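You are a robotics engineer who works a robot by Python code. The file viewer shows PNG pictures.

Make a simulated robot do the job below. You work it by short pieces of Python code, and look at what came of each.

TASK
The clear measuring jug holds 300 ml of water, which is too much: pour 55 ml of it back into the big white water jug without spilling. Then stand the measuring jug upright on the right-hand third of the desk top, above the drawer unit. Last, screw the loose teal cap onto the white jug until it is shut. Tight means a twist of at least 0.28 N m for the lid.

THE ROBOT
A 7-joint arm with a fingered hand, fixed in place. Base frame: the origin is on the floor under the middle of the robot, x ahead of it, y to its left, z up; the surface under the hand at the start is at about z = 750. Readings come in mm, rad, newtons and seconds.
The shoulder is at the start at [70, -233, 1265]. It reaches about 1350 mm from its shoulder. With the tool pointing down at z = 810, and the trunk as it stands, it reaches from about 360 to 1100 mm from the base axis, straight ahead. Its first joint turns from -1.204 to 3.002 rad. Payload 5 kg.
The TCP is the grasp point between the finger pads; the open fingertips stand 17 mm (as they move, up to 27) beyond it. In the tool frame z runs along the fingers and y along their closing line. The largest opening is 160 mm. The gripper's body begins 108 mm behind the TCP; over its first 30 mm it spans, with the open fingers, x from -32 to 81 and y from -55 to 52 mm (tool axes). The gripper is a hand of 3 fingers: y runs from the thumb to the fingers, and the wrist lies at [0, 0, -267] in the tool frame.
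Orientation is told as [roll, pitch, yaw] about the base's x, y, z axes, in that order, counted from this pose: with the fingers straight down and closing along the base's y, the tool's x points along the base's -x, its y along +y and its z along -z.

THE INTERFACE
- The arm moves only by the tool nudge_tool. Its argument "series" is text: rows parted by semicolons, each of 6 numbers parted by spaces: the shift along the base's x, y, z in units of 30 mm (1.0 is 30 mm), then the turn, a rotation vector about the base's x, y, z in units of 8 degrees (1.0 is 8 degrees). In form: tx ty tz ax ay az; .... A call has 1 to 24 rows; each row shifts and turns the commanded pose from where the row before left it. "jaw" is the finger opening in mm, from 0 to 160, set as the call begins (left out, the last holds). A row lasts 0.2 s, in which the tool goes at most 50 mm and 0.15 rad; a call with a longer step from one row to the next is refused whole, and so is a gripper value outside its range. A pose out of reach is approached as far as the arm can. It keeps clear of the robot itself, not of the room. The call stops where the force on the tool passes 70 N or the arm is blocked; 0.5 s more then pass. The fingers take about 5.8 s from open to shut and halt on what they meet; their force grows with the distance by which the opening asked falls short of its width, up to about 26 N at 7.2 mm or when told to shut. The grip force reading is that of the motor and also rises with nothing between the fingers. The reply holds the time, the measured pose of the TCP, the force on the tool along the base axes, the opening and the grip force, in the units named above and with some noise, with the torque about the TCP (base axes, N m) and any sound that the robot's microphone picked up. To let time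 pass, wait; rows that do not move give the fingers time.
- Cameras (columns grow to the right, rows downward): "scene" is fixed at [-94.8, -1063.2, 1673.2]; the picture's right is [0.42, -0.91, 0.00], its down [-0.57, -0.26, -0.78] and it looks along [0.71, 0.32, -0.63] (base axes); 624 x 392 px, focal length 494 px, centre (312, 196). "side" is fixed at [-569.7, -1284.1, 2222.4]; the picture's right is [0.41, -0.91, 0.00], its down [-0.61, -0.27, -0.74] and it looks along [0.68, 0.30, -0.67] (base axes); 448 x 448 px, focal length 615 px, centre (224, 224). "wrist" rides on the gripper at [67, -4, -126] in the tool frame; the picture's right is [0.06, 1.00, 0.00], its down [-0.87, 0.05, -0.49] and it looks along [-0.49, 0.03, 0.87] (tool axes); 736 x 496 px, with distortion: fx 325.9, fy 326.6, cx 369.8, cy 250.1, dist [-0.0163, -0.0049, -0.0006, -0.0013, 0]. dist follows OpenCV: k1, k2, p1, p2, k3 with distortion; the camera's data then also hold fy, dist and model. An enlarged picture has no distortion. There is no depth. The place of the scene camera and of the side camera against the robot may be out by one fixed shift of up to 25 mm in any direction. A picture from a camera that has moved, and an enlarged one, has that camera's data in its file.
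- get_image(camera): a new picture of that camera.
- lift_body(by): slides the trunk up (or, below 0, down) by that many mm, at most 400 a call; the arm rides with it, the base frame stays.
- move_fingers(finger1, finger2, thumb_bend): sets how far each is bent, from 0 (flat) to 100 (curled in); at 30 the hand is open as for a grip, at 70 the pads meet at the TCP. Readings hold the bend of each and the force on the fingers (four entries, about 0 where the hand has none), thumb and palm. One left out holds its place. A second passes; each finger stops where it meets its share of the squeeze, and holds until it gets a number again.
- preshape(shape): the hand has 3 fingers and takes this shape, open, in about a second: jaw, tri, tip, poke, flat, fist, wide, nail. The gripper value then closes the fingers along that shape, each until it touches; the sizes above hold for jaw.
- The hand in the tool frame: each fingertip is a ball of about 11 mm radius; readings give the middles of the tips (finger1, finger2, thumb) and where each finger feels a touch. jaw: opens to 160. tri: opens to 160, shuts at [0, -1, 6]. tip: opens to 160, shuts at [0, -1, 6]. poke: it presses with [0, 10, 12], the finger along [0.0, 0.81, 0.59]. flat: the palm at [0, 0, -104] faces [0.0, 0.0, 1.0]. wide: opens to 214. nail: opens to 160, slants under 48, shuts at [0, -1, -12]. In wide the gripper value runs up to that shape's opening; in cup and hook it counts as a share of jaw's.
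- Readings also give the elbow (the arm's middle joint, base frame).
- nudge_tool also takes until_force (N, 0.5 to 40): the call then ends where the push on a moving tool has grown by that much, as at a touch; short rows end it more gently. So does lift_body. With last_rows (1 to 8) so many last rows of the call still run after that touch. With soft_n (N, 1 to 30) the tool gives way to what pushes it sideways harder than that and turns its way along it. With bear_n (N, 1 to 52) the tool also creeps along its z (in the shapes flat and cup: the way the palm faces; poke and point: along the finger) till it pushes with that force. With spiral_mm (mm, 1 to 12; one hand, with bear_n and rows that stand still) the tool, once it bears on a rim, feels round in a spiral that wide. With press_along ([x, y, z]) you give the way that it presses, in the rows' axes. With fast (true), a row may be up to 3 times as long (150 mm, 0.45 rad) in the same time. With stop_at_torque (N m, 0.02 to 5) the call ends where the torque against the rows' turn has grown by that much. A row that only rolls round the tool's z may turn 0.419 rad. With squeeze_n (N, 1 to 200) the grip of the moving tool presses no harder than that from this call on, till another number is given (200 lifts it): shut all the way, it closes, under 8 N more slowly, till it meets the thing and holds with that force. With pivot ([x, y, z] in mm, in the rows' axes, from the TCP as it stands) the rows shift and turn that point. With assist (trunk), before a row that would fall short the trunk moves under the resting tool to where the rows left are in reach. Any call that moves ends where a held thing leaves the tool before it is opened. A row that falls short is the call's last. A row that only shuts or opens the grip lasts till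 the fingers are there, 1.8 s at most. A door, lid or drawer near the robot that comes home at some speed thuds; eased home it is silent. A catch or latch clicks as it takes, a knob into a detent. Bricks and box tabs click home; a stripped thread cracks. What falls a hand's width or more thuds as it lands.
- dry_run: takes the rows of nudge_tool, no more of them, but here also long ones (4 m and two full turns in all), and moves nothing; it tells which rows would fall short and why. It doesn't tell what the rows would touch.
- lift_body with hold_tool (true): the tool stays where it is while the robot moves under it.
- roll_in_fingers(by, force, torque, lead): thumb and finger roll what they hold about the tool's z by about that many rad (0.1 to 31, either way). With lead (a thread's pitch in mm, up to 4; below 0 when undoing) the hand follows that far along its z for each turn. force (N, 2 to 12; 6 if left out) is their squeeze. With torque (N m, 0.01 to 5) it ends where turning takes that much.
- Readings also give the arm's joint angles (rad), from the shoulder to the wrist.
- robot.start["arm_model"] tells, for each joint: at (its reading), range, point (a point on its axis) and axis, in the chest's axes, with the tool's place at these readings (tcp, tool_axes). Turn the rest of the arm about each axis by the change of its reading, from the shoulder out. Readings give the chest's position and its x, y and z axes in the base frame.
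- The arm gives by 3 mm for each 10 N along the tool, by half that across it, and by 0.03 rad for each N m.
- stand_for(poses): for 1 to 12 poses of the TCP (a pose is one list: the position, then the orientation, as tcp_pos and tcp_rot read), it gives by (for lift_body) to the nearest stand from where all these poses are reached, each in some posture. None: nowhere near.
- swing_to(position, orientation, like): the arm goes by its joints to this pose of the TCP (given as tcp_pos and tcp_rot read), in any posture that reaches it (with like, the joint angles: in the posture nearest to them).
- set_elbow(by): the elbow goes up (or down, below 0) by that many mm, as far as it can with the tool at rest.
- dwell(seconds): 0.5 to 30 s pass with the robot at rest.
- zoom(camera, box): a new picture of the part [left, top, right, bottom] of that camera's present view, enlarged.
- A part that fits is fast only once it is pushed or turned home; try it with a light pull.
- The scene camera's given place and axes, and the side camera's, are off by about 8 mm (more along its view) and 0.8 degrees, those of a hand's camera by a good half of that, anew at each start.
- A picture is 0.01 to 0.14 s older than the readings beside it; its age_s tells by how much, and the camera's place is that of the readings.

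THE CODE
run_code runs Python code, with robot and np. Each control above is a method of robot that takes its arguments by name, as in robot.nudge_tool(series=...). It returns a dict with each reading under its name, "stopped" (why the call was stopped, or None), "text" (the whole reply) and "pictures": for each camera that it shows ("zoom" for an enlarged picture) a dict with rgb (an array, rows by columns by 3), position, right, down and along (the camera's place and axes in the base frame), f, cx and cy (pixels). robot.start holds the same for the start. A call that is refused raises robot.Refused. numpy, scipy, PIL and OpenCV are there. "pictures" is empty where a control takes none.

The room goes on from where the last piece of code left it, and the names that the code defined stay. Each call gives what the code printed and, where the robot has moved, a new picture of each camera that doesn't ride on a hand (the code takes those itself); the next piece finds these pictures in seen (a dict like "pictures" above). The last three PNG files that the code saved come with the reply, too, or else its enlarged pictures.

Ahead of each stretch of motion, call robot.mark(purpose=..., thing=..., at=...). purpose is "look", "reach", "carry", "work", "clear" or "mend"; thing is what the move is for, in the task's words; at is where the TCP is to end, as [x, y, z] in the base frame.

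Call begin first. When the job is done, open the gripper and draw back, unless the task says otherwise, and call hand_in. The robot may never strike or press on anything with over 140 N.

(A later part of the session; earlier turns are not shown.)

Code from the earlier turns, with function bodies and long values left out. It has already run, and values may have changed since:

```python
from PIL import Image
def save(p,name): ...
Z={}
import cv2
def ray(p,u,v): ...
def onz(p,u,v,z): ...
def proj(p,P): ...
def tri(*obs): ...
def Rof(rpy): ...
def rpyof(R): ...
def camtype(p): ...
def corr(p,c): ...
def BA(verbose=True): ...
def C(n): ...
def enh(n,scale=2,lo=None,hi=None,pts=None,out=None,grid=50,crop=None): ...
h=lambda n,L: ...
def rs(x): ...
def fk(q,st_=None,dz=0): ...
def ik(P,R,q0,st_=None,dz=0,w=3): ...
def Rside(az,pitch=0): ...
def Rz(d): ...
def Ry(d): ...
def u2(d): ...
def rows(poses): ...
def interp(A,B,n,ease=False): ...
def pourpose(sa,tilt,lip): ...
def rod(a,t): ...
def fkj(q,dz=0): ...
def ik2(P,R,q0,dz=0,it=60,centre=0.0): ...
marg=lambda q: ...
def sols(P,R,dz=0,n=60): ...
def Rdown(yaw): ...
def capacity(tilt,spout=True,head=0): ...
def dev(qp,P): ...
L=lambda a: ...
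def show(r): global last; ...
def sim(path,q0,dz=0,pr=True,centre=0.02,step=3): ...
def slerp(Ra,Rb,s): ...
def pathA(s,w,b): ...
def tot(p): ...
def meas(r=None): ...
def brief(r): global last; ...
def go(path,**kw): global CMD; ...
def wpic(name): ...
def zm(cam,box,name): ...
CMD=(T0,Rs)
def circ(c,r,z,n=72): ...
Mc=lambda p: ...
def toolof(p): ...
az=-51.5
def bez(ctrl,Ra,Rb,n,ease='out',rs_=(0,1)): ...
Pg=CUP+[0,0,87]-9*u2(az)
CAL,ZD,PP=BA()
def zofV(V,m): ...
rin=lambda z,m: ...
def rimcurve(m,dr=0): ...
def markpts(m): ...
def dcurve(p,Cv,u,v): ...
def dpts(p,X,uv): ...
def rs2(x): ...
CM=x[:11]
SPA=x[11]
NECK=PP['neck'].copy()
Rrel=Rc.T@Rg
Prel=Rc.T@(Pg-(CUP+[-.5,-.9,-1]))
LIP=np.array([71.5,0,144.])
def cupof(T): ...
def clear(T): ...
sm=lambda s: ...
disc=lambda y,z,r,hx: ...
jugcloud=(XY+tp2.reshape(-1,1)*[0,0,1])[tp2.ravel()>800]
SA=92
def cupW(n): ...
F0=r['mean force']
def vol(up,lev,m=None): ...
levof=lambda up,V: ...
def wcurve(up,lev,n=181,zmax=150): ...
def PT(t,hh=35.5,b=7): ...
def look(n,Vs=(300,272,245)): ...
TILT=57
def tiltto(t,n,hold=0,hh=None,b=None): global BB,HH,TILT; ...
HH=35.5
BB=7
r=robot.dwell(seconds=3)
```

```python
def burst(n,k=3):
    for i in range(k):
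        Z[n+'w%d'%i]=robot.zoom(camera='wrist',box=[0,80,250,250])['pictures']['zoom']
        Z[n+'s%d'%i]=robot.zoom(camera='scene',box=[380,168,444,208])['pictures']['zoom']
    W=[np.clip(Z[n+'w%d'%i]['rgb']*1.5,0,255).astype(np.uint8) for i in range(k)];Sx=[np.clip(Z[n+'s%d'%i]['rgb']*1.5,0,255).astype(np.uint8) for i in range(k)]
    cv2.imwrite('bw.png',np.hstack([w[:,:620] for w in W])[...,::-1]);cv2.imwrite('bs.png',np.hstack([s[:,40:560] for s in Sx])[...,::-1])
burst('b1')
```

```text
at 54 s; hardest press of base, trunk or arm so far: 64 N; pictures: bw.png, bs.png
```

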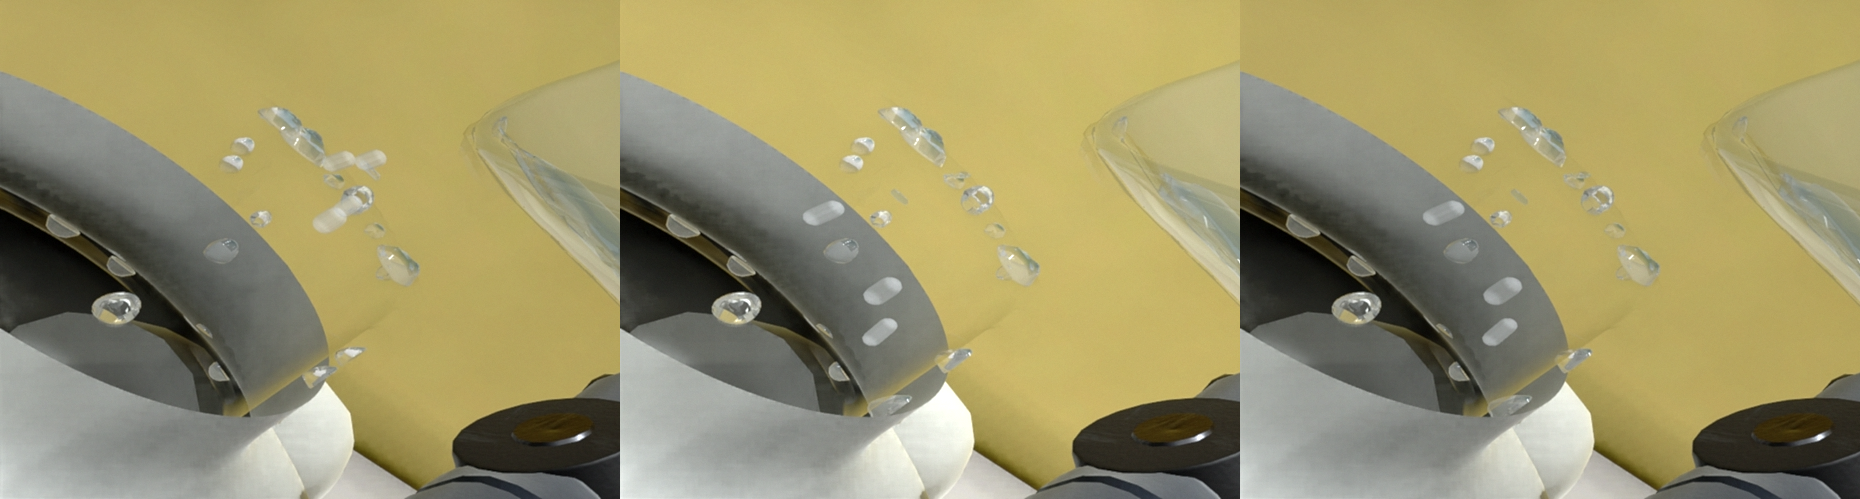

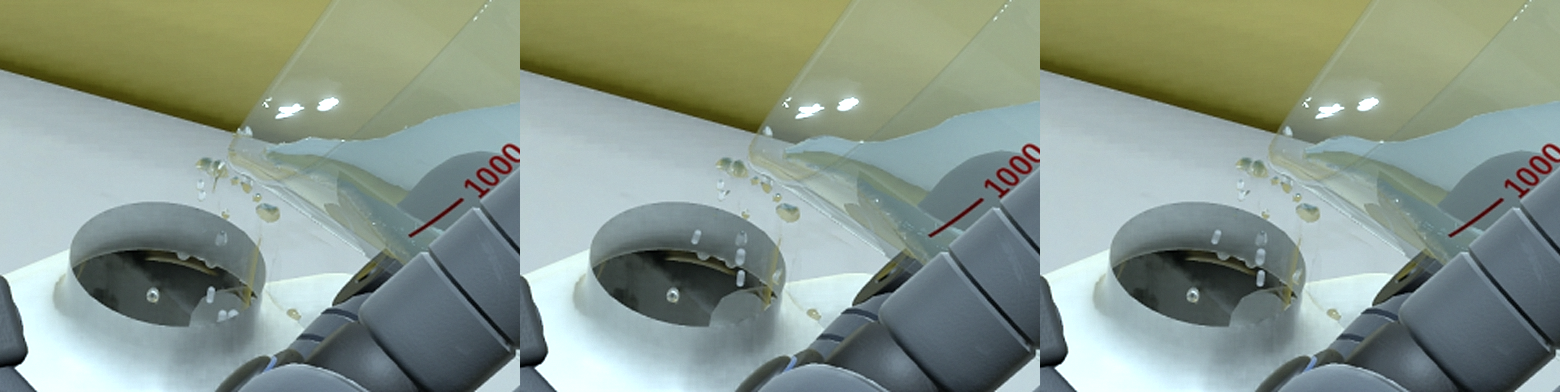

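```python
for a,b in (((204,212),(216,237)),((262,290),(261,258)),((260,331),(260,279)),((337,358),(297,272)),((117,307),(192,295)),((222,250),(261,239))):
    X,e=tri((C('b1w1'),*a),(C('b1s1'),*b));print(X-NECK,e,np.linalg.norm((X-NECK)[:2]))
zm('side',[268,203,308,243],'d9');zm('wrist',[60,170,180,251],'w9_n');zm('scene',[385,176,433,206],'s9')
enh('d9',2,lo=0);enh('w9_n',1,lo=0);enh('s9',2,lo=0)
```

```text
[-0.23 -0.51  8.27] [0.6, 0.6] 0.5628375582023394
[ 5.46 -9.8   1.54] [0.7, 0.7] 11.216458528690973
[ -1.24 -11.68   1.24] [0.5, 0.5] 11.749588815273679
[  2.12 -18.81   2.56] [0.0, 0.0] 18.925136747350496
[-16.7   -0.89   4.53] [0.4, 0.4] 16.72683307330151
[20.55 -6.3  -5.75] [0.6, 0.6] 21.492585496114
at 54 s; hardest press of base, trunk or arm so far: 64 N; pictures: d9_e.png, w9_n_e.png, s9_e.png
```

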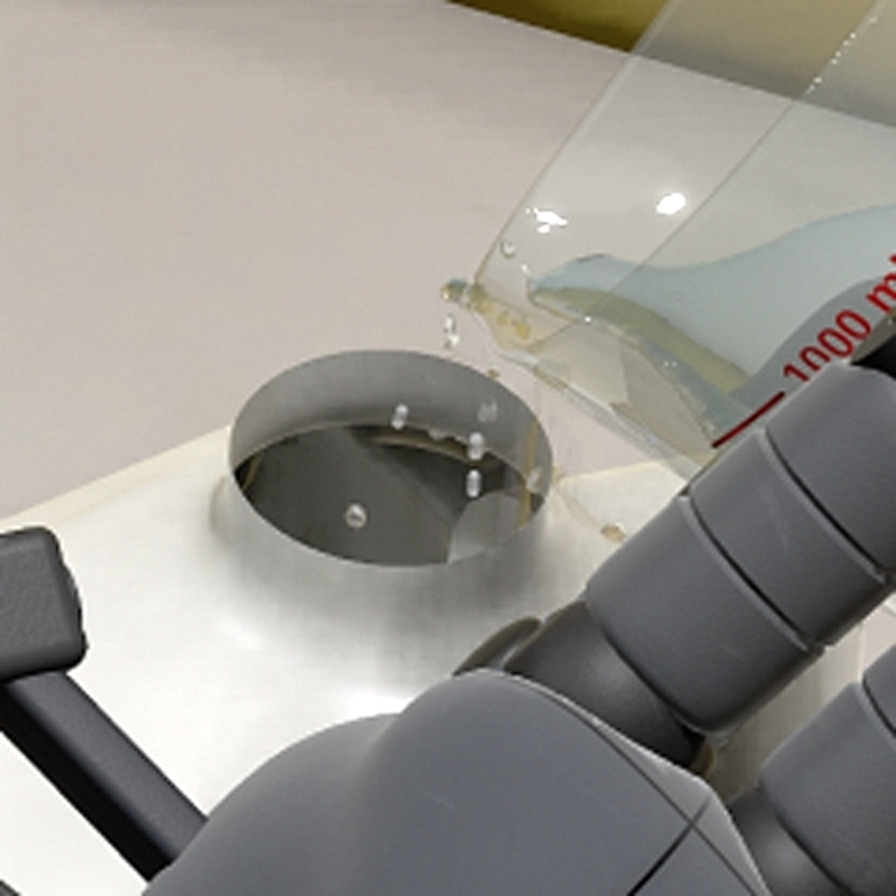

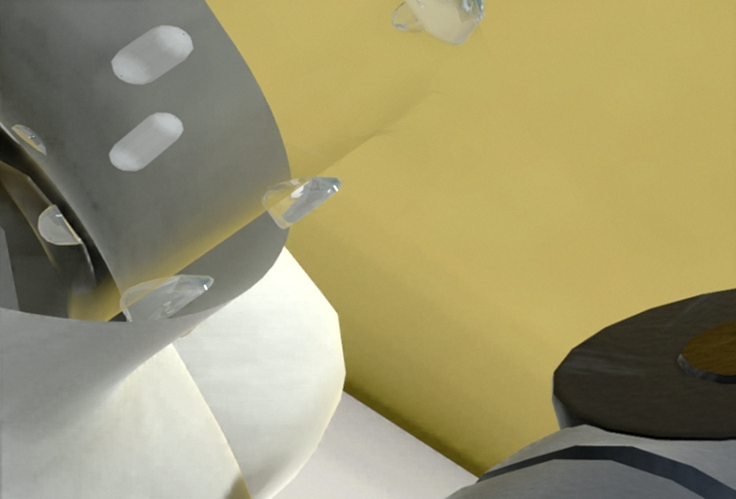

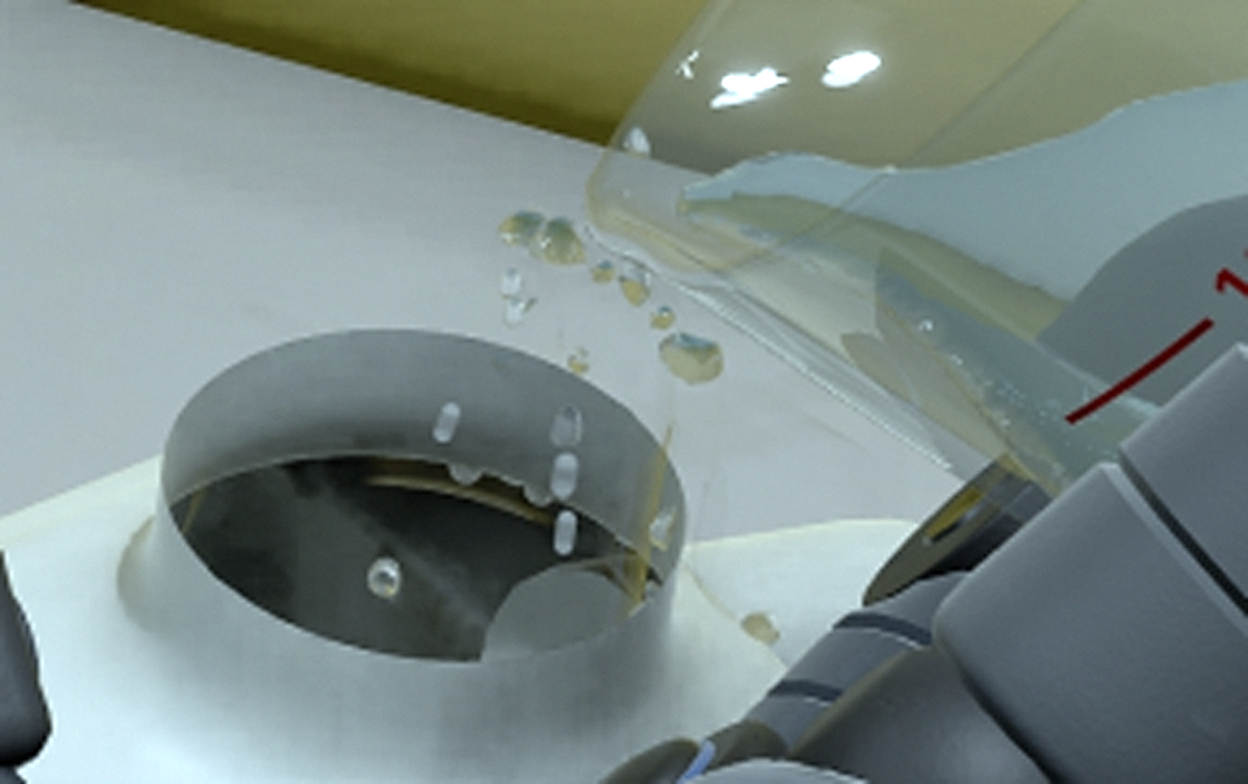

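```python
jugcloud=np.vstack([jugcloud[np.linalg.norm(jugcloud[:,:2]-NECK[:2],axis=1)>=23],circ(NECK+[1,0,0],21.5,1017.5,72)])
for t in (60,60.5,61,62,63):print(t,[[clear((lambda T:(T[0]+[-1.5,0,0],T[1]))(PT(t,hh,b))) for hh in (34,36)] for b in (8,4,2,0)])
T=PT(60,36,8);print(np.array([[13,-74,-61],[12,-70,-19],[0,-69,5]])@T[1].T+T[0]-NECK)
zm('wrist',[130,90,490,420],'w10_c');o,R=cupW('w10_c');up=R[2]
ims=[]
for n in ('w7_c','w8_c','w9_c','w10_c'):
    im=Z[n]['rgb'][230:499,330:560].astype(np.float32);im=np.clip((im-np.percentile(im,1))/(np.percentile(im,99.5)-np.percentile(im,1)),0,1)*255
    ims.append(cv2.resize(im.astype(np.uint8),None,fx=2,fy=2,interpolation=cv2.INTER_CUBIC))
Image.fromarray(np.hstack(ims)).save('a.png')
```

```text
60 [[[24, 9], [26, 11]], [[23, 7], [25, 9]], [[23, 6], [24, 8]], [[22, 5], [24, 6]]]
60.5 [[[24, 10], [26, 11]], [[24, 7], [25, 9]], [[23, 7], [25, 8]], [[22, 6], [24, 6]]]
61 [[[24, 10], [26, 11]], [[24, 8], [26, 9]], [[23, 7], [25, 8]], [[22, 6], [24, 6]]]
62 [[[24, 10], [26, 12]], [[24, 9], [26, 10]], [[23, 8], [25, 9]], [[23, 7], [25, 7]]]
63 [[[24, 11], [26, 13]], [[25, 9], [26, 11]], [[24, 8], [26, 9]], [[23, 7], [25, 7]]]
[[-33.65 -26.36   0.64]
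 [  3.41 -42.48  12.79]
 [ 23.36 -60.45  12.38]]
at 54 s; hardest press of base, trunk or arm so far: 64 N; pictures: w10_c.png, a.png
```

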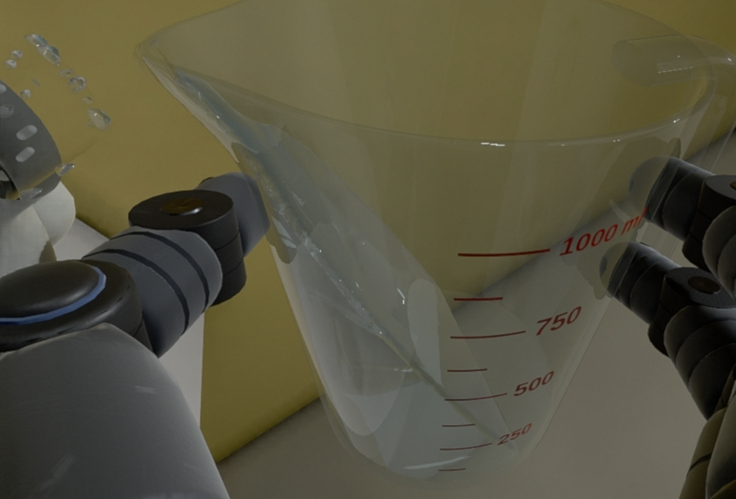

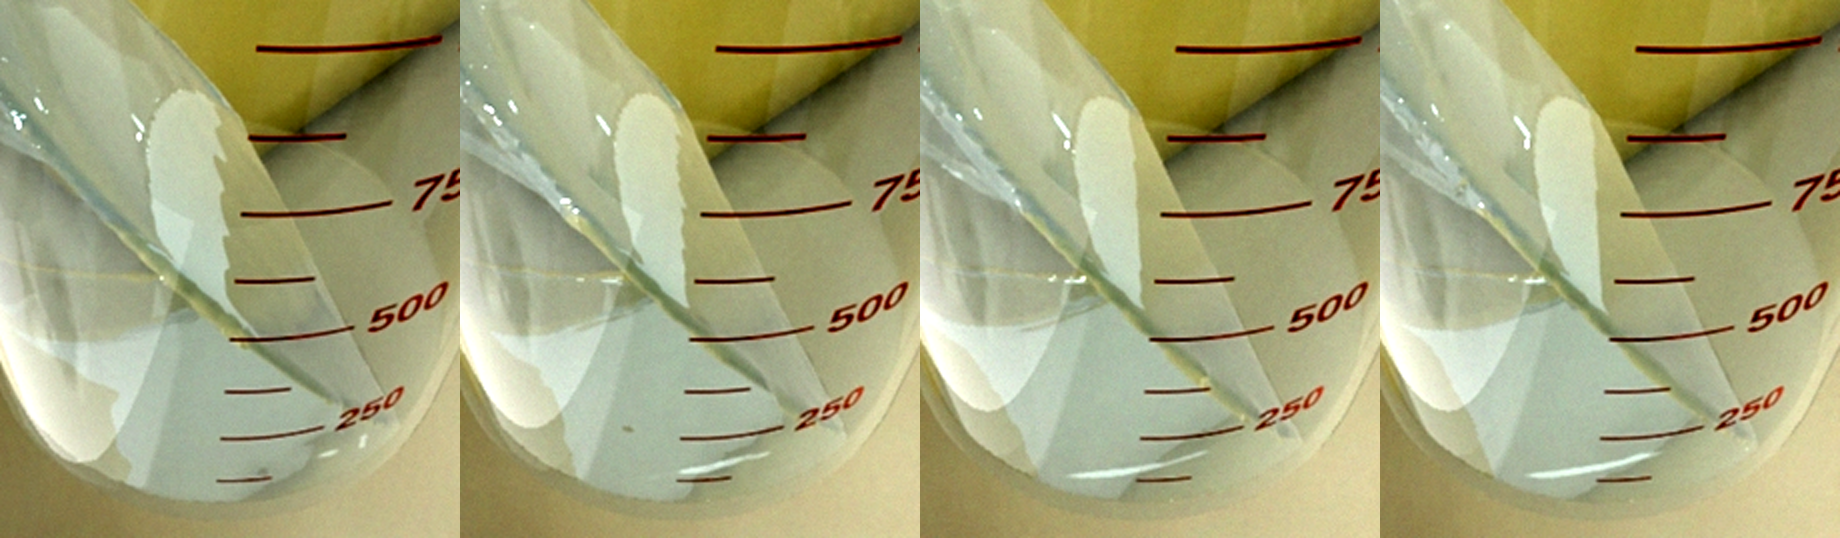

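```python
from scipy.ndimage import map_coordinates,gaussian_filter
def edgevol(n,pr=True):
    c=C(n);o,R=cupW(n);up=R[2];im=Z[n]['rgb'].astype(float);B=gaussian_filter(im[...,2],.8);red=cv2.dilate(((im[...,0]-im[...,1])>10).astype(np.uint8)*(im[...,2]>.7*im[...,1]).astype(np.uint8),np.ones((7,7),np.uint8))
    Vs=np.arange(200,340,1.);out=[]
    for kind in('chord','far'):
        sc=[]
        for V in Vs:
            lev=levof(up,V)
            if kind=='chord':
                y=np.linspace(-35,30,80);X=np.stack([(lev-up[2]*CM[2]-up[1]*y)/up[0],y,np.full_like(y,CM[2])],1)
            else:
                X=wcurve(up,lev,721);X=X[(X[:,1]<0)&(X[:,2]>20)&(X[:,2]<95)]
            q=proj(c,X@R.T+o);tg=np.gradient(q,axis=0);tg/=np.linalg.norm(tg,axis=1)[:,None];nr=np.stack([tg[:,1],-tg[:,0]],1);nr*=np.sign(nr[:,:1])
            f=lambda p,A=B:map_coordinates(A,[p[:,1]-.5,p[:,0]-.5],order=1)
            ok=f(q,red.astype(float))<.1;d=(f(q-1.5*nr)-f(q+1.5*nr))[ok];sc.append(np.clip(d,-8,12).mean())
        sc=gaussian_filter(np.array(sc),1.5);out.append((Vs[sc.argmax()],round(sc.max(),1)))
    if pr:print(n,round(np.degrees(np.arccos(up[2])),2),round(np.degrees(up[1]),2),out)
    return out
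for n in('w6_c','w7_c','w8_c','w9_c','w10_c'):edgevol(n)
```

```text
w6_c 49.96 -0.43 [(np.float64(287.0), np.float64(5.7)), (np.float64(285.0), np.float64(4.7))]
w7_c 56.88 -0.29 [(np.float64(288.0), np.float64(7.0)), (np.float64(286.0), np.float64(6.8))]
w8_c 59.13 -0.29 [(np.float64(286.0), np.float64(7.5)), (np.float64(283.0), np.float64(8.4))]
w9_c 59.87 -0.03 [(np.float64(279.0), np.float64(7.2)), (np.float64(275.0), np.float64(8.0))]
w10_c 59.87 -0.03 [(np.float64(277.0), np.float64(7.1)), (np.float64(273.0), np.float64(8.3))]
at 54 s; hardest press of base, trunk or arm so far: 64 N; pictures: none, as the robot has not moved
```

```python
XO=-1.9
def PT(t,hh=35.5,b=7): return pourpose(SA,t,NECK-b*u2(SA)+[XO,0,hh])
p=[PT(60,34+s,9-6*s) for s in(.25,.5,.75,1)]+[PT(60+.9*s,35,3) for s in np.linspace(0,1,8)[1:]]
r=go(p);TILT,HH,BB=60.9,35,3;print(r['finger forces'])
burst('b2');zm('wrist',[130,90,490,420],'w11_c');edgevol('w11_c');o,R=cupW('w11_c');print(R@LIP+o-NECK)
```

```text
t 56.6 stopped None pos [ 712.2 -977.3 1073.2] err [-0.    2.57  0.82] [ 0.15  0.2  -0.12] F [1.5, -0.1, -4.0] T [0.08, 0.03, -0.02] w 105.7 gf 22.0 q [0.283, 0.461, 1.079, 1.569, -0.805, -0.171, 0.935] elb [223.2, -513.3, 798.9] chest [3.6, -7.1, 1265.1]
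[12.4, 10.8, 0.1, 0.0, 26.5, 0.0]
w11_c 60.94 -0.25 [(np.float64(271.0), np.float64(5.2)), (np.float64(280.0), np.float64(6.0))]
[-2.41 -2.9  36.99]
at 58 s; hardest press of base, trunk or arm so far: 64 N; pictures: scene, side, bw.png, bs.png, w11_c.png
```

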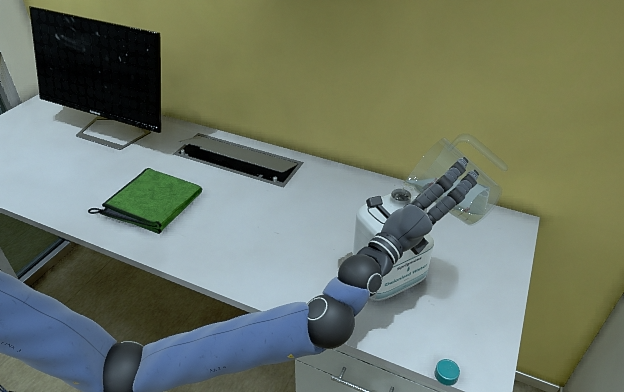

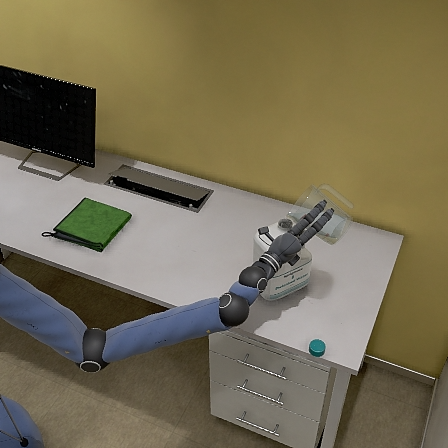

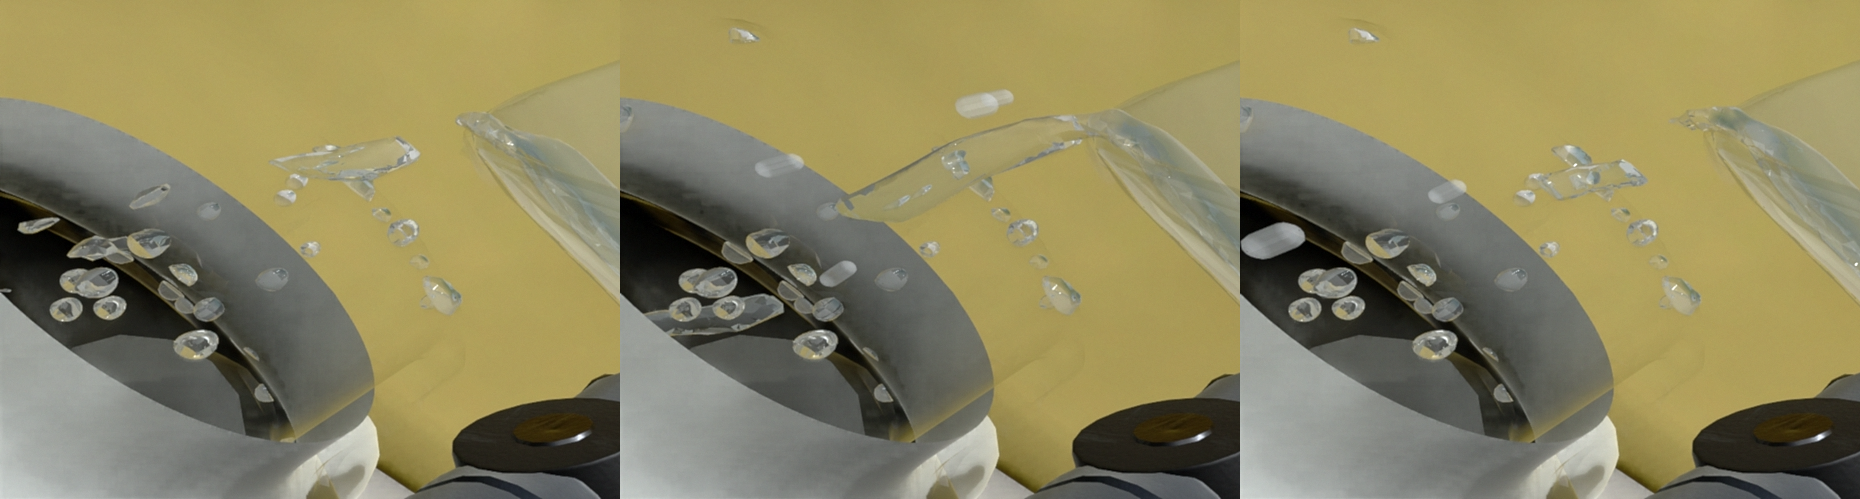

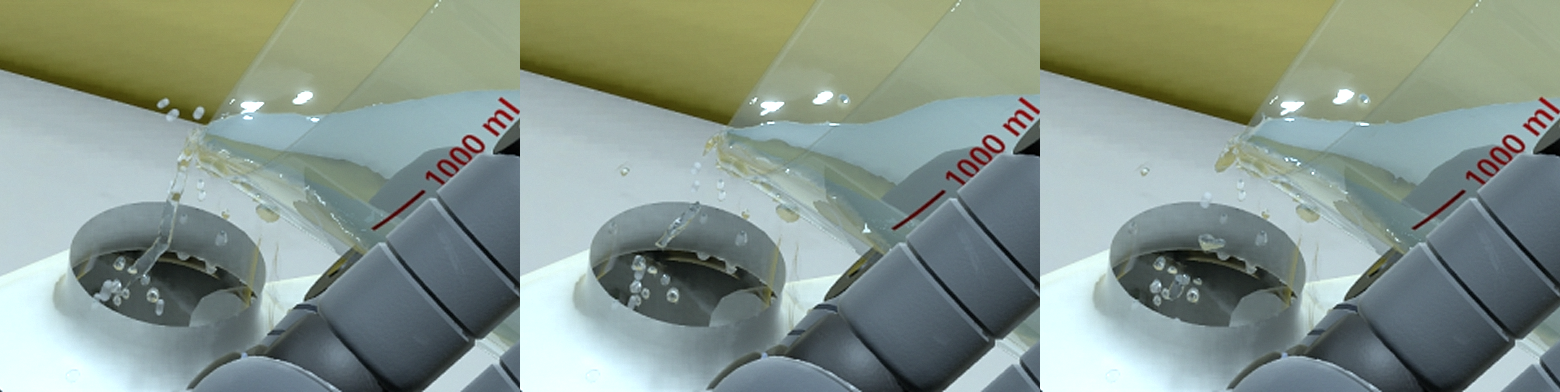

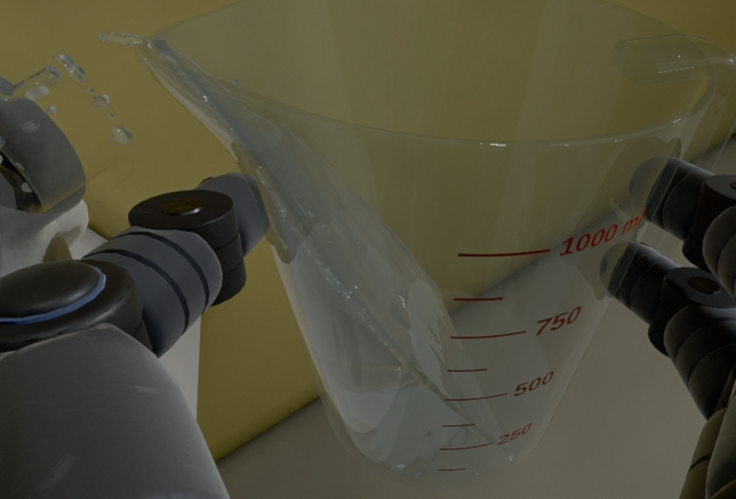

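```python
p=[]
for s in np.linspace(0,1,17)[1:]:
    XO=-1.9+1.0*s;p.append(PT(60.9+1.0*s,35-1*s,3+2*s))
r=go(p);TILT,HH,BB=61.9,34,5;print(r['finger forces'])
burst('b3')
def rd(n):
    Z[n]=robot.zoom(camera='wrist',box=[130,90,490,420])['pictures']['zoom']
rd('w12_c')
r=robot.dwell(seconds=2);print(r['t'],r['mean force'])
rd('w13_c');edgevol('w12_c');edgevol('w13_c');o,R=cupW('w13_c');print(R@LIP+o-NECK);enh('w13_c',1,lo=0)
```

```text
t 63.6 stopped None pos [ 714.  -979.8 1072.8] err [ 0.75  1.5  -0.02] [ 0.39  0.52 -0.03] F [0.5, -0.6, -4.9] T [0.11, 0.05, 0.01] w 105.7 gf 22.3 q [0.283, 0.468, 1.075, 1.56, -0.803, -0.164, 0.922] elb [219.9, -516.9, 802.8] chest [3.6, -7.0, 1265.1]
[12.5, 10.7, 0.0, 0.0, 26.5, 0.0]
66.9 [0.03, 0.08, -4.25]
w12_c 61.69 0.12 [(np.float64(255.0), np.float64(8.0)), (np.float64(244.0), np.float64(8.3))]
w13_c 61.69 0.12 [(np.float64(249.0), np.float64(7.2)), (np.float64(245.0), np.float64(7.7))]
[ 0.07 -3.78 34.93]
at 67 s; hardest press of base, trunk or arm so far: 64 N; pictures: scene, side, bw.png, bs.png, w13_c_e.png
```

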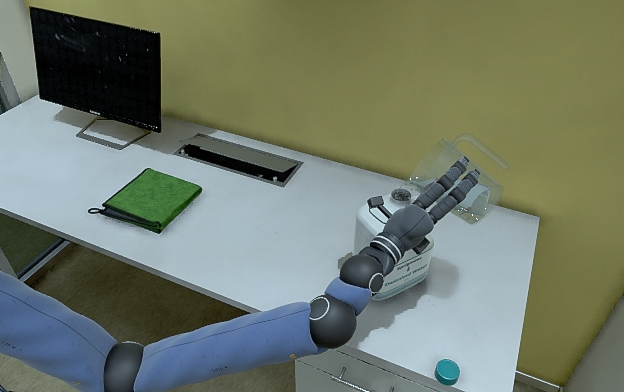

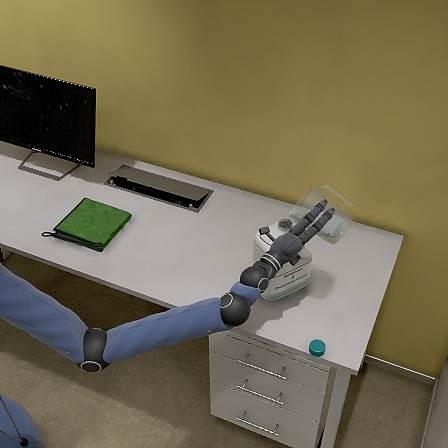

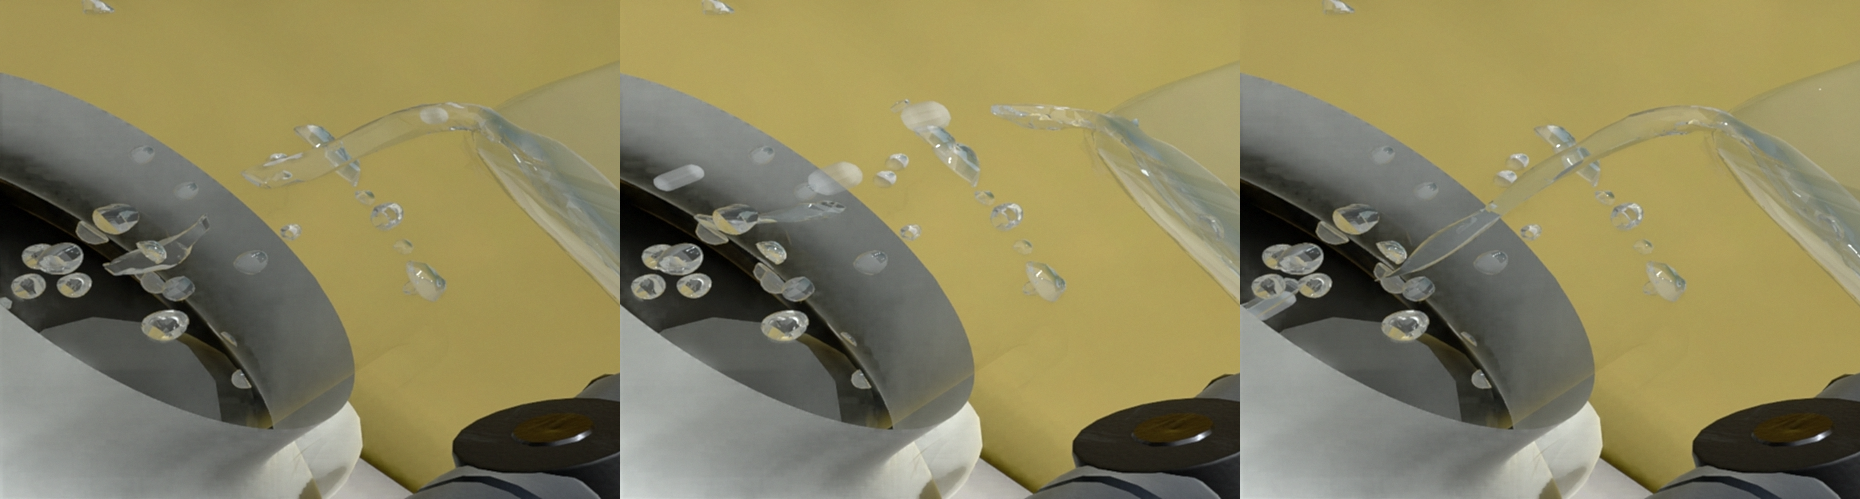

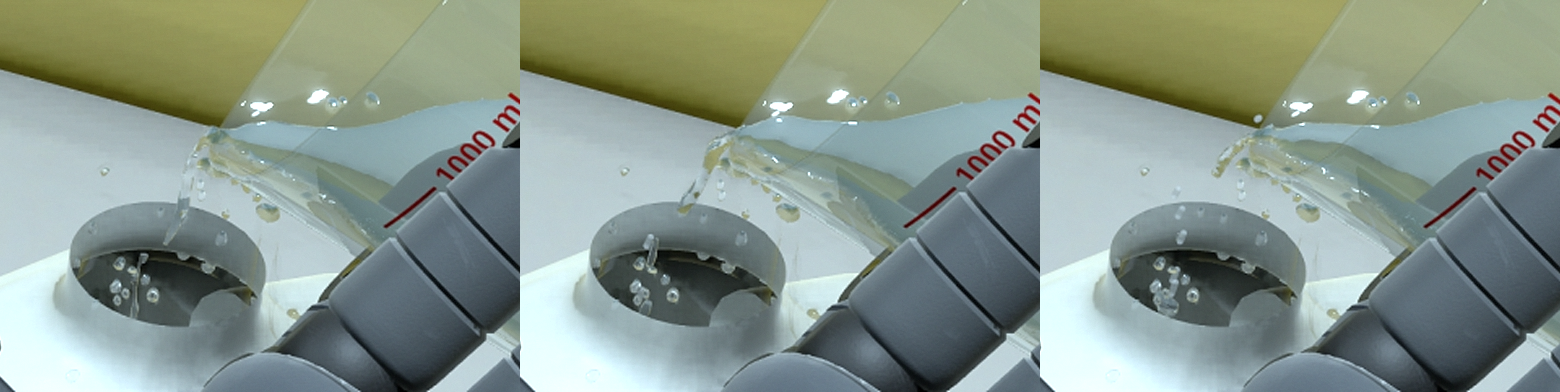

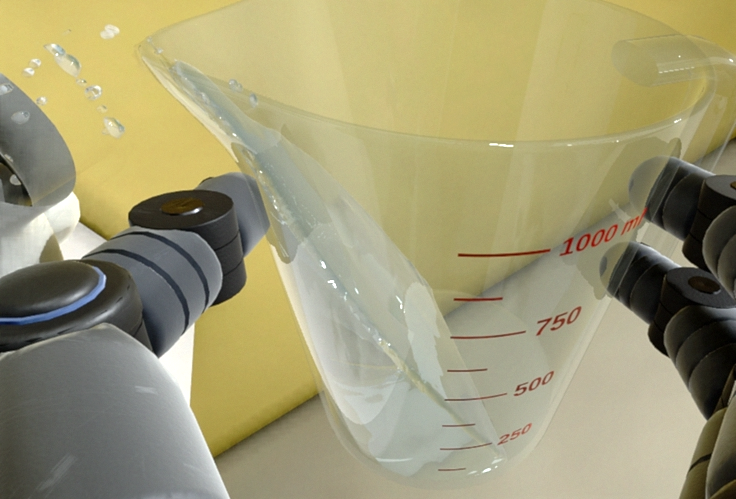

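```python
tiltto(62.45,8)
for i in range(4):
    r=robot.dwell(seconds=1.0);n='w14_%d'%i;rd(n);e=edgevol(n);v=(e[0][0]+e[1][0])/2;print(r['t'],r['mean force'],v)
    if v<=233:break
zm('scene',[380,168,444,208],'s14');enh(n,1,lo=0)
```

```text
t 71.5 stopped None pos [ 712.9 -979.6 1074. ] err [-0.34  1.38  0.39] [ 0.18  0.18 -0.16] F [0.1, -0.1, -4.4] T [0.15, 0.04, 0.0] w 105.7 gf 21.9 q [0.281, 0.468, 1.075, 1.557, -0.801, -0.154, 0.911] elb [220.9, -517.8, 800.7] chest [3.6, -7.1, 1265.1]
None [12.5, 10.9, 0.0, 0.0, 26.5, 0.0] [] [25, 9]
w14_0 62.39 -0.12 [(np.float64(239.0), np.float64(6.4)), (np.float64(246.0), np.float64(6.5))]
72.7 [-0.3, 0.14, -4.03] 242.5
w14_1 62.39 -0.12 [(np.float64(239.0), np.float64(7.7)), (np.float64(231.0), np.float64(7.4))]
74.1 [0.1, 0.17, -3.93] 235.0
w14_2 62.39 -0.12 [(np.float64(236.0), np.float64(7.7)), (np.float64(227.0), np.float64(7.0))]
75.4 [0.02, 0.08, -3.92] 231.5
at 76 s; hardest press of base, trunk or arm so far: 64 N; pictures: scene, side, s14.png, w14_2_e.png
```

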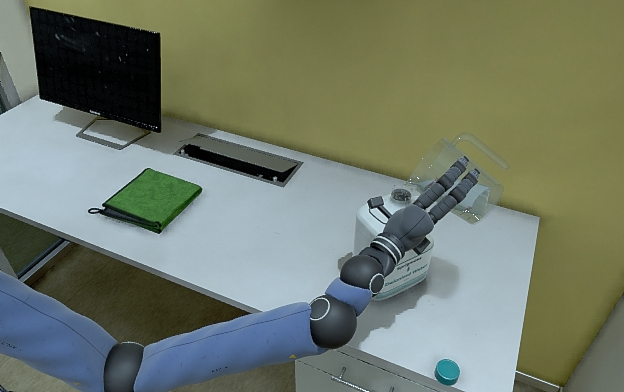

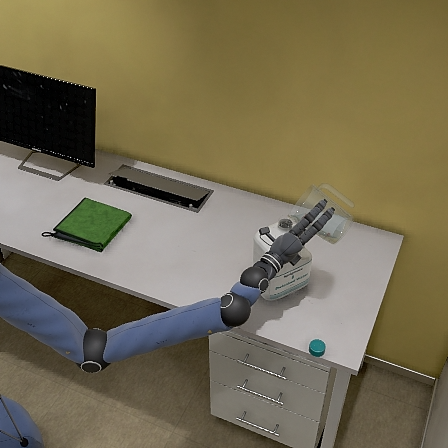

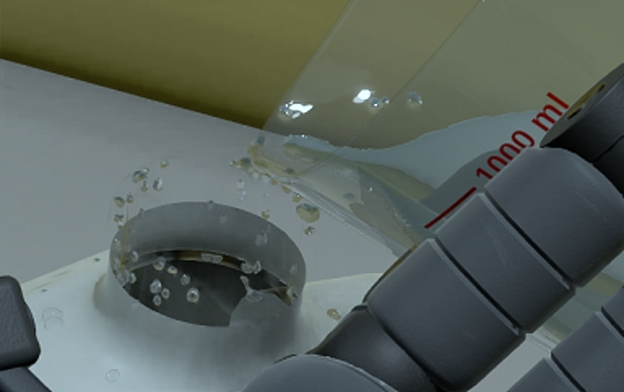

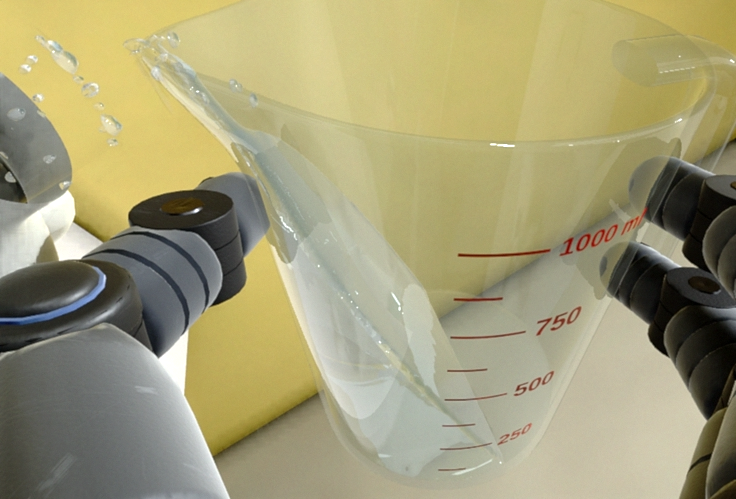

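```python
p=[PT(62.45-12.45*sm(s),34+18*sm(s*1.0)**1.3,5+4*sm(s)**1.5) for s in np.linspace(0,1,11)[1:]]
r=go(p);print(r['finger forces'])
r=robot.dwell(seconds=10);print(r['t'],r['mean force'],F0);last=r
rd('w15_c');edgevol('w15_c');enh('w15_c',1,lo=0);zm('scene',[345,165,441,225],'s15');zm('side',[240,200,320,280],'d15')
```

```text
t 80.6 stopped None pos [ 712.8 -990.1 1073.2] err [-0.77  0.3   0.08] [ 0.09  0.24 -0.09] F [-0.1, 0.1, -2.5] T [0.12, 0.06, -0.01] w 105.7 gf 22.0 q [0.323, 0.463, 1.098, 1.578, -0.833, -0.29, 1.105] elb [240.6, -515.5, 807.5] chest [4.9, -8.2, 1265.2]
[12.6, 10.9, 0.0, 0.0, 26.1, 0.1]
90.7 [0.04, -0.08, -3.88] [0.03, 0.02, -4.46]
w15_c 50.14 -0.11 [(np.float64(227.0), np.float64(6.3)), (np.float64(224.0), np.float64(4.5))]
at 91 s; hardest press of base, trunk or arm so far: 64 N; pictures: scene, side, w15_c_e.png, s15.png, d15.png
```

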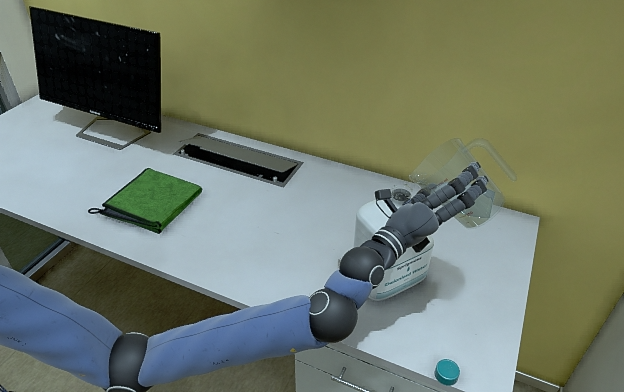

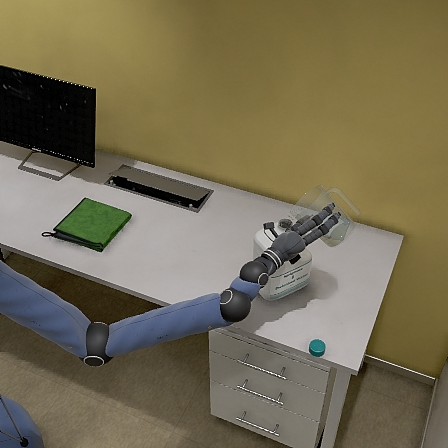

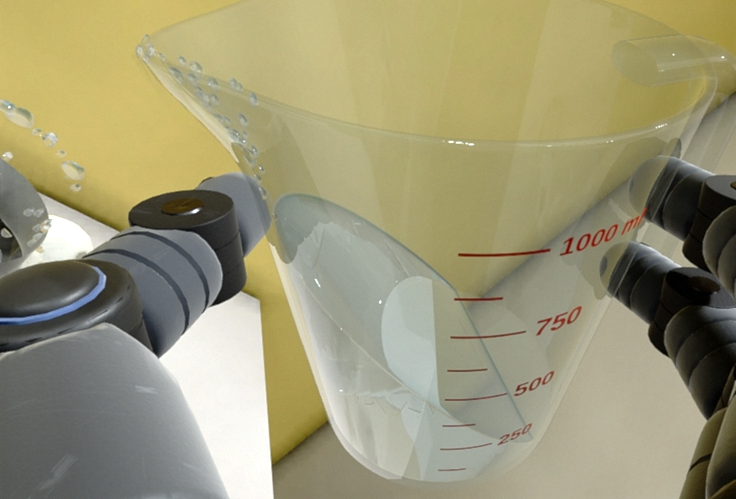

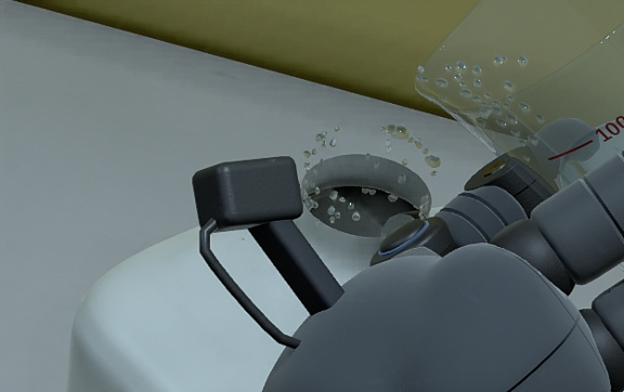

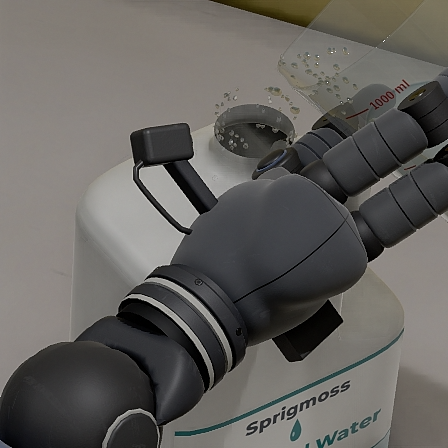

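```python
for u,v in((42,170),(314,267)):
    o,d=ray(C('d_drawer'),u,v);print('drawer',[o+d*(x-o[0])/d[0] for x in(510,525)])
AZP=-27;CP=np.array([660,-1062,ZD]);RcP=Rz(SPA+AZP-az)
Pp=CP+RcP@Prel;Pp[2]=Pg[2];Rp=RcP@Rrel;print(Pp)
place=bez([CMD[0],CMD[0]+[-40,-70,35],Pp+[-8,-12,250],Pp+[0,0,120],Pp+[0,0,6]],CMD[1],Rp,24,'both',(0.05,.62))
for i,T in enumerate(place):print(i,T[0].round(),clear(T),round(np.degrees(np.arccos(min(1,cupof(T)[1][2,2])))),end=' | ')
q,e=sim(place,last['joint angles'],step=6);print(fkj(q)[2][3:].round())
print(robot.dry_run(series=rows([CMD]+place))['text'])
```

```text
drawer [array([ 510.  , -740.25,  700.14]), array([ 525.  , -732.75,  678.95])]
drawer [array([  510.  , -1130.91,   704.15]), array([  525.  , -1128.86,   683.02])]
[  651.31 -1057.95   837.32]
0 [ 713. -992. 1074.] [38, 9] 50 | 1 [ 711. -995. 1076.] [42, 13] 50 | 2 [  707. -1001.  1078.] [48, 18] 48 | 3 [  702. -1009.  1082.] [57, 26] 45 | 4 [  696. -1019.  1085.] [68, 38] 41 | 5 [  687. -1030.  1086.] [81, 51] 36 | 6 [  678. -1041.  1084.] [92, 64] 31 | 7 [  668. -1051.  1074.] [93, 71] 25 | 8 [  661. -1056.  1058.] [88, 70] 20 | 9 [  657. -1059.  1040.] [80, 66] 15 | 10 [  654. -1061.  1021.] [74, 58] 10 | 11 [  653. -1061.  1001.] [69, 49] 6 | 12 [  652. -1061.   982.] [65, 41] 3 | 13 [  651. -1060.   962.] [63, 37] 1 | 14 [  651. -1060.   943.] [61, 36] 0 | 15 [  651. -1059.   925.] [57, 36] 0 | 16 [  651. -1059.   908.] [50, 35] 0 | 17 [  651. -1059.   893.] [48, 35] 0 | 18 [  651. -1058.   879.] [48, 35] 0 | 19 [  651. -1058.   867.] [48, 34] 0 | 20 [  651. -1058.   857.] [48, 34] 0 | 21 [  651. -1058.   850.] [48, 34] 0 | 22 [  651. -1058.   845.] [48, 34] 0 | 23 [  651. -1058.   843.] [48, 34] 0 | 0 [ 713. -992. 1074.] [ 0.25  0.51  1.03  1.56 -0.74 -0.22  1.16] 0.0 [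 205. -535.  809.]
6 [  678. -1041.  1084.] [ 0.05  0.68  0.95  1.57 -0.61 -0.28  1.7 ] 0.0 [ 114. -611.  848.]
12 [  652. -1061.   982.] [ 0.02  0.66  0.99  1.52 -0.71 -0.4   2.13] 0.0 [ 100. -602.  840.]
18 [  651. -1058.   879.] [-0.    0.59  0.96  1.43 -0.63 -0.3   2.06] 0.0 [  90. -573.  816.]
23 [  651. -1058.   843.] [-0.02  0.58  0.93  1.39 -0.59 -0.25  2.02] 0.0 [  85. -567.  811.]
[[  85. -567.  811.]
 [ 330. -906.  891.]
 [ 418. -939.  894.]
 [ 466. -964.  884.]]
every row is in reach
fingertips at the last pose, as now bent (base frame): [[630.0, -1117.0, 858.0], [626.0, -1113.0, 828.0], [687.0, -997.0, 843.0]]
at 91 s; hardest press of base, trunk or arm so far: 64 N; pictures: scene, side
```

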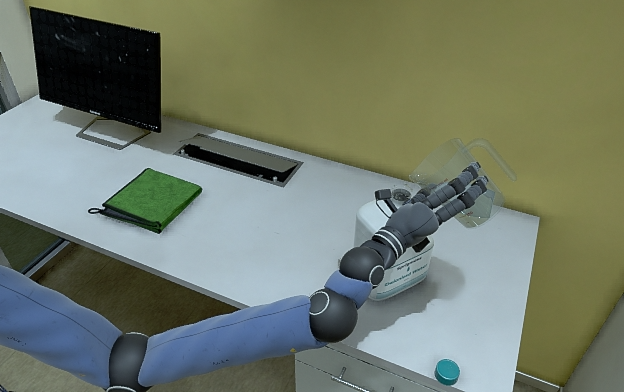

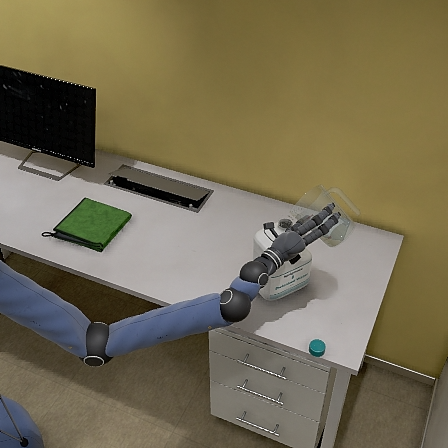

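```python
CP=np.array([660,-1056,ZD]);Pp=CP+RcP@Prel;Pp[2]=Pg[2]
place=bez([CMD[0],CMD[0]+[-40,-70,35],Pp+[-8,-16,250],Pp+[0,0,120],Pp+[0,0,6]],CMD[1],Rp,24,'both',(0.05,.62))
robot.mark(purpose='carry',thing='clear measuring jug',at=L(Pp))
r=go(place)
if not r['stopped']:
    r=go([(Pp+[0,0,d],Rp) for d in (4.5,3,1.5,0,-1.5,-3,-4.5)],until_force=3);print(r['text'])
wpic('w16');zm('scene',[380,240,540,390],'s16')
```

```text
t 95.9 stopped None pos [  651.  -1049.3   844.7] err [-0.31  2.65  1.38] [ 0.03  0.16 -0.07] F [-0.5, 0.0, -3.7] T [0.03, 0.05, 0.02] w 105.8 gf 21.6 q [0.326, 0.391, 1.29, 1.395, -0.892, -0.536, 1.651] elb [240.5, -480.7, 794.1] chest [4.7, -8.5, 1263.7]
t 97.6 stopped stopped in row 6: the force on the tool changed by as much as was asked; the commanded pose now lies on the row's line, as far along as the tool got pos [  650.7 -1049.7   839.2] err [-0.61  2.25  6.38] [ 0.03  0.16 -0.19] F [0.5, 0.2, -3.0] T [0.07, 0.03, 0.02] w 105.8 gf 21.9 q [0.325, 0.389, 1.29, 1.388, -0.888, -0.527, 1.644] elb [241.0, -479.2, 788.6] chest [4.6, -8.2, 1263.7]
t: 97.6
tcp_pos: [650.7, -1049.7, 839.2]
tcp_rot: [0.004, 1.376, 2.671]
ft_force: [0.5, 0.2, -3.0]
torque: [0.07, 0.03, 0.02]
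grip_width: 105.8
grip_force: 21.9
shape: jaw
bend: [43.0, 45.0, 42.0]
finger forces: [12.8, 11.0, 0.0, 0.0, 23.9, 0.0]
fingertips: [[15.2, 64.4, 5.8], [-14.3, 61.4, 5.4], [0.0, -69.7, 4.9]]
touch: [[16.1, 55.5, 5.5], [-14.3, 52.2, 8.4], [1.3, -62.1, -7.1]]
joint angles: [0.325, 0.389, 1.29, 1.388, -0.888, -0.527, 1.644]
elbow: [241.0, -479.2, 788.6]
joints allow a turn about the tool's z of: [5.061, -6.283]
trunk travel left (down, up): [-655.0, 285.0]
chest position: [4.6, -8.2, 1263.7]
chest axes: [[1.0, 0.0, -0.0027], [0.0, 1.0, 0.0061], [0.0027, -0.0061, 1.0]]
hardest press of base, trunk or arm so far: 64 N
stopped in row 6: the force on the tool changed by as much as was asked; the commanded pose now lies on the row's line, as far along as the tool got
t: 97.6
tcp_pos: [650.7, -1049.7, 839.2]
tcp_rot: [0.004, 1.376, 2.671]
ft_force: [0.5, 0.2, -3.0]
torque: [0.07, 0.03, 0.02]
grip_width: 105.8
grip_force: 21.9
shape: jaw
bend: [43.0, 45.0, 42.0]
finger forces: [12.8, 11.0, 0.0, 0.0, 23.9, 0.0]
fingertips: [[15.2, 64.4, 5.8], [-14.3, 61.4, 5.4], [0.0, -69.7, 4.9]]
touch: [[16.1, 55.5, 5.5], [-14.3, 52.2, 8.4], [1.3, -62.1, -7.1]]
joint angles: [0.325, 0.389, 1.29, 1.388, -0.888, -0.527, 1.644]
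elbow: [241.0, -479.2, 788.6]
joints allow a turn about the tool's z of: [5.061, -6.283]
trunk travel left (down, up): [-655.0, 285.0]
chest position: [4.6, -8.2, 1263.7]
chest axes: [[1.0, 0.0, -0.0027], [0.0, 1.0, 0.0061], [0.0027, -0.0061, 1.0]]
hardest press of base, trunk or arm so far: 64 N
stopped in row 6: the force on the tool changed by as much as was asked; the commanded pose now lies on the row's line, as far along as the tool got
at 98 s; hardest press of base, trunk or arm so far: 64 N; pictures: scene, side, w16.png, s16.png
```

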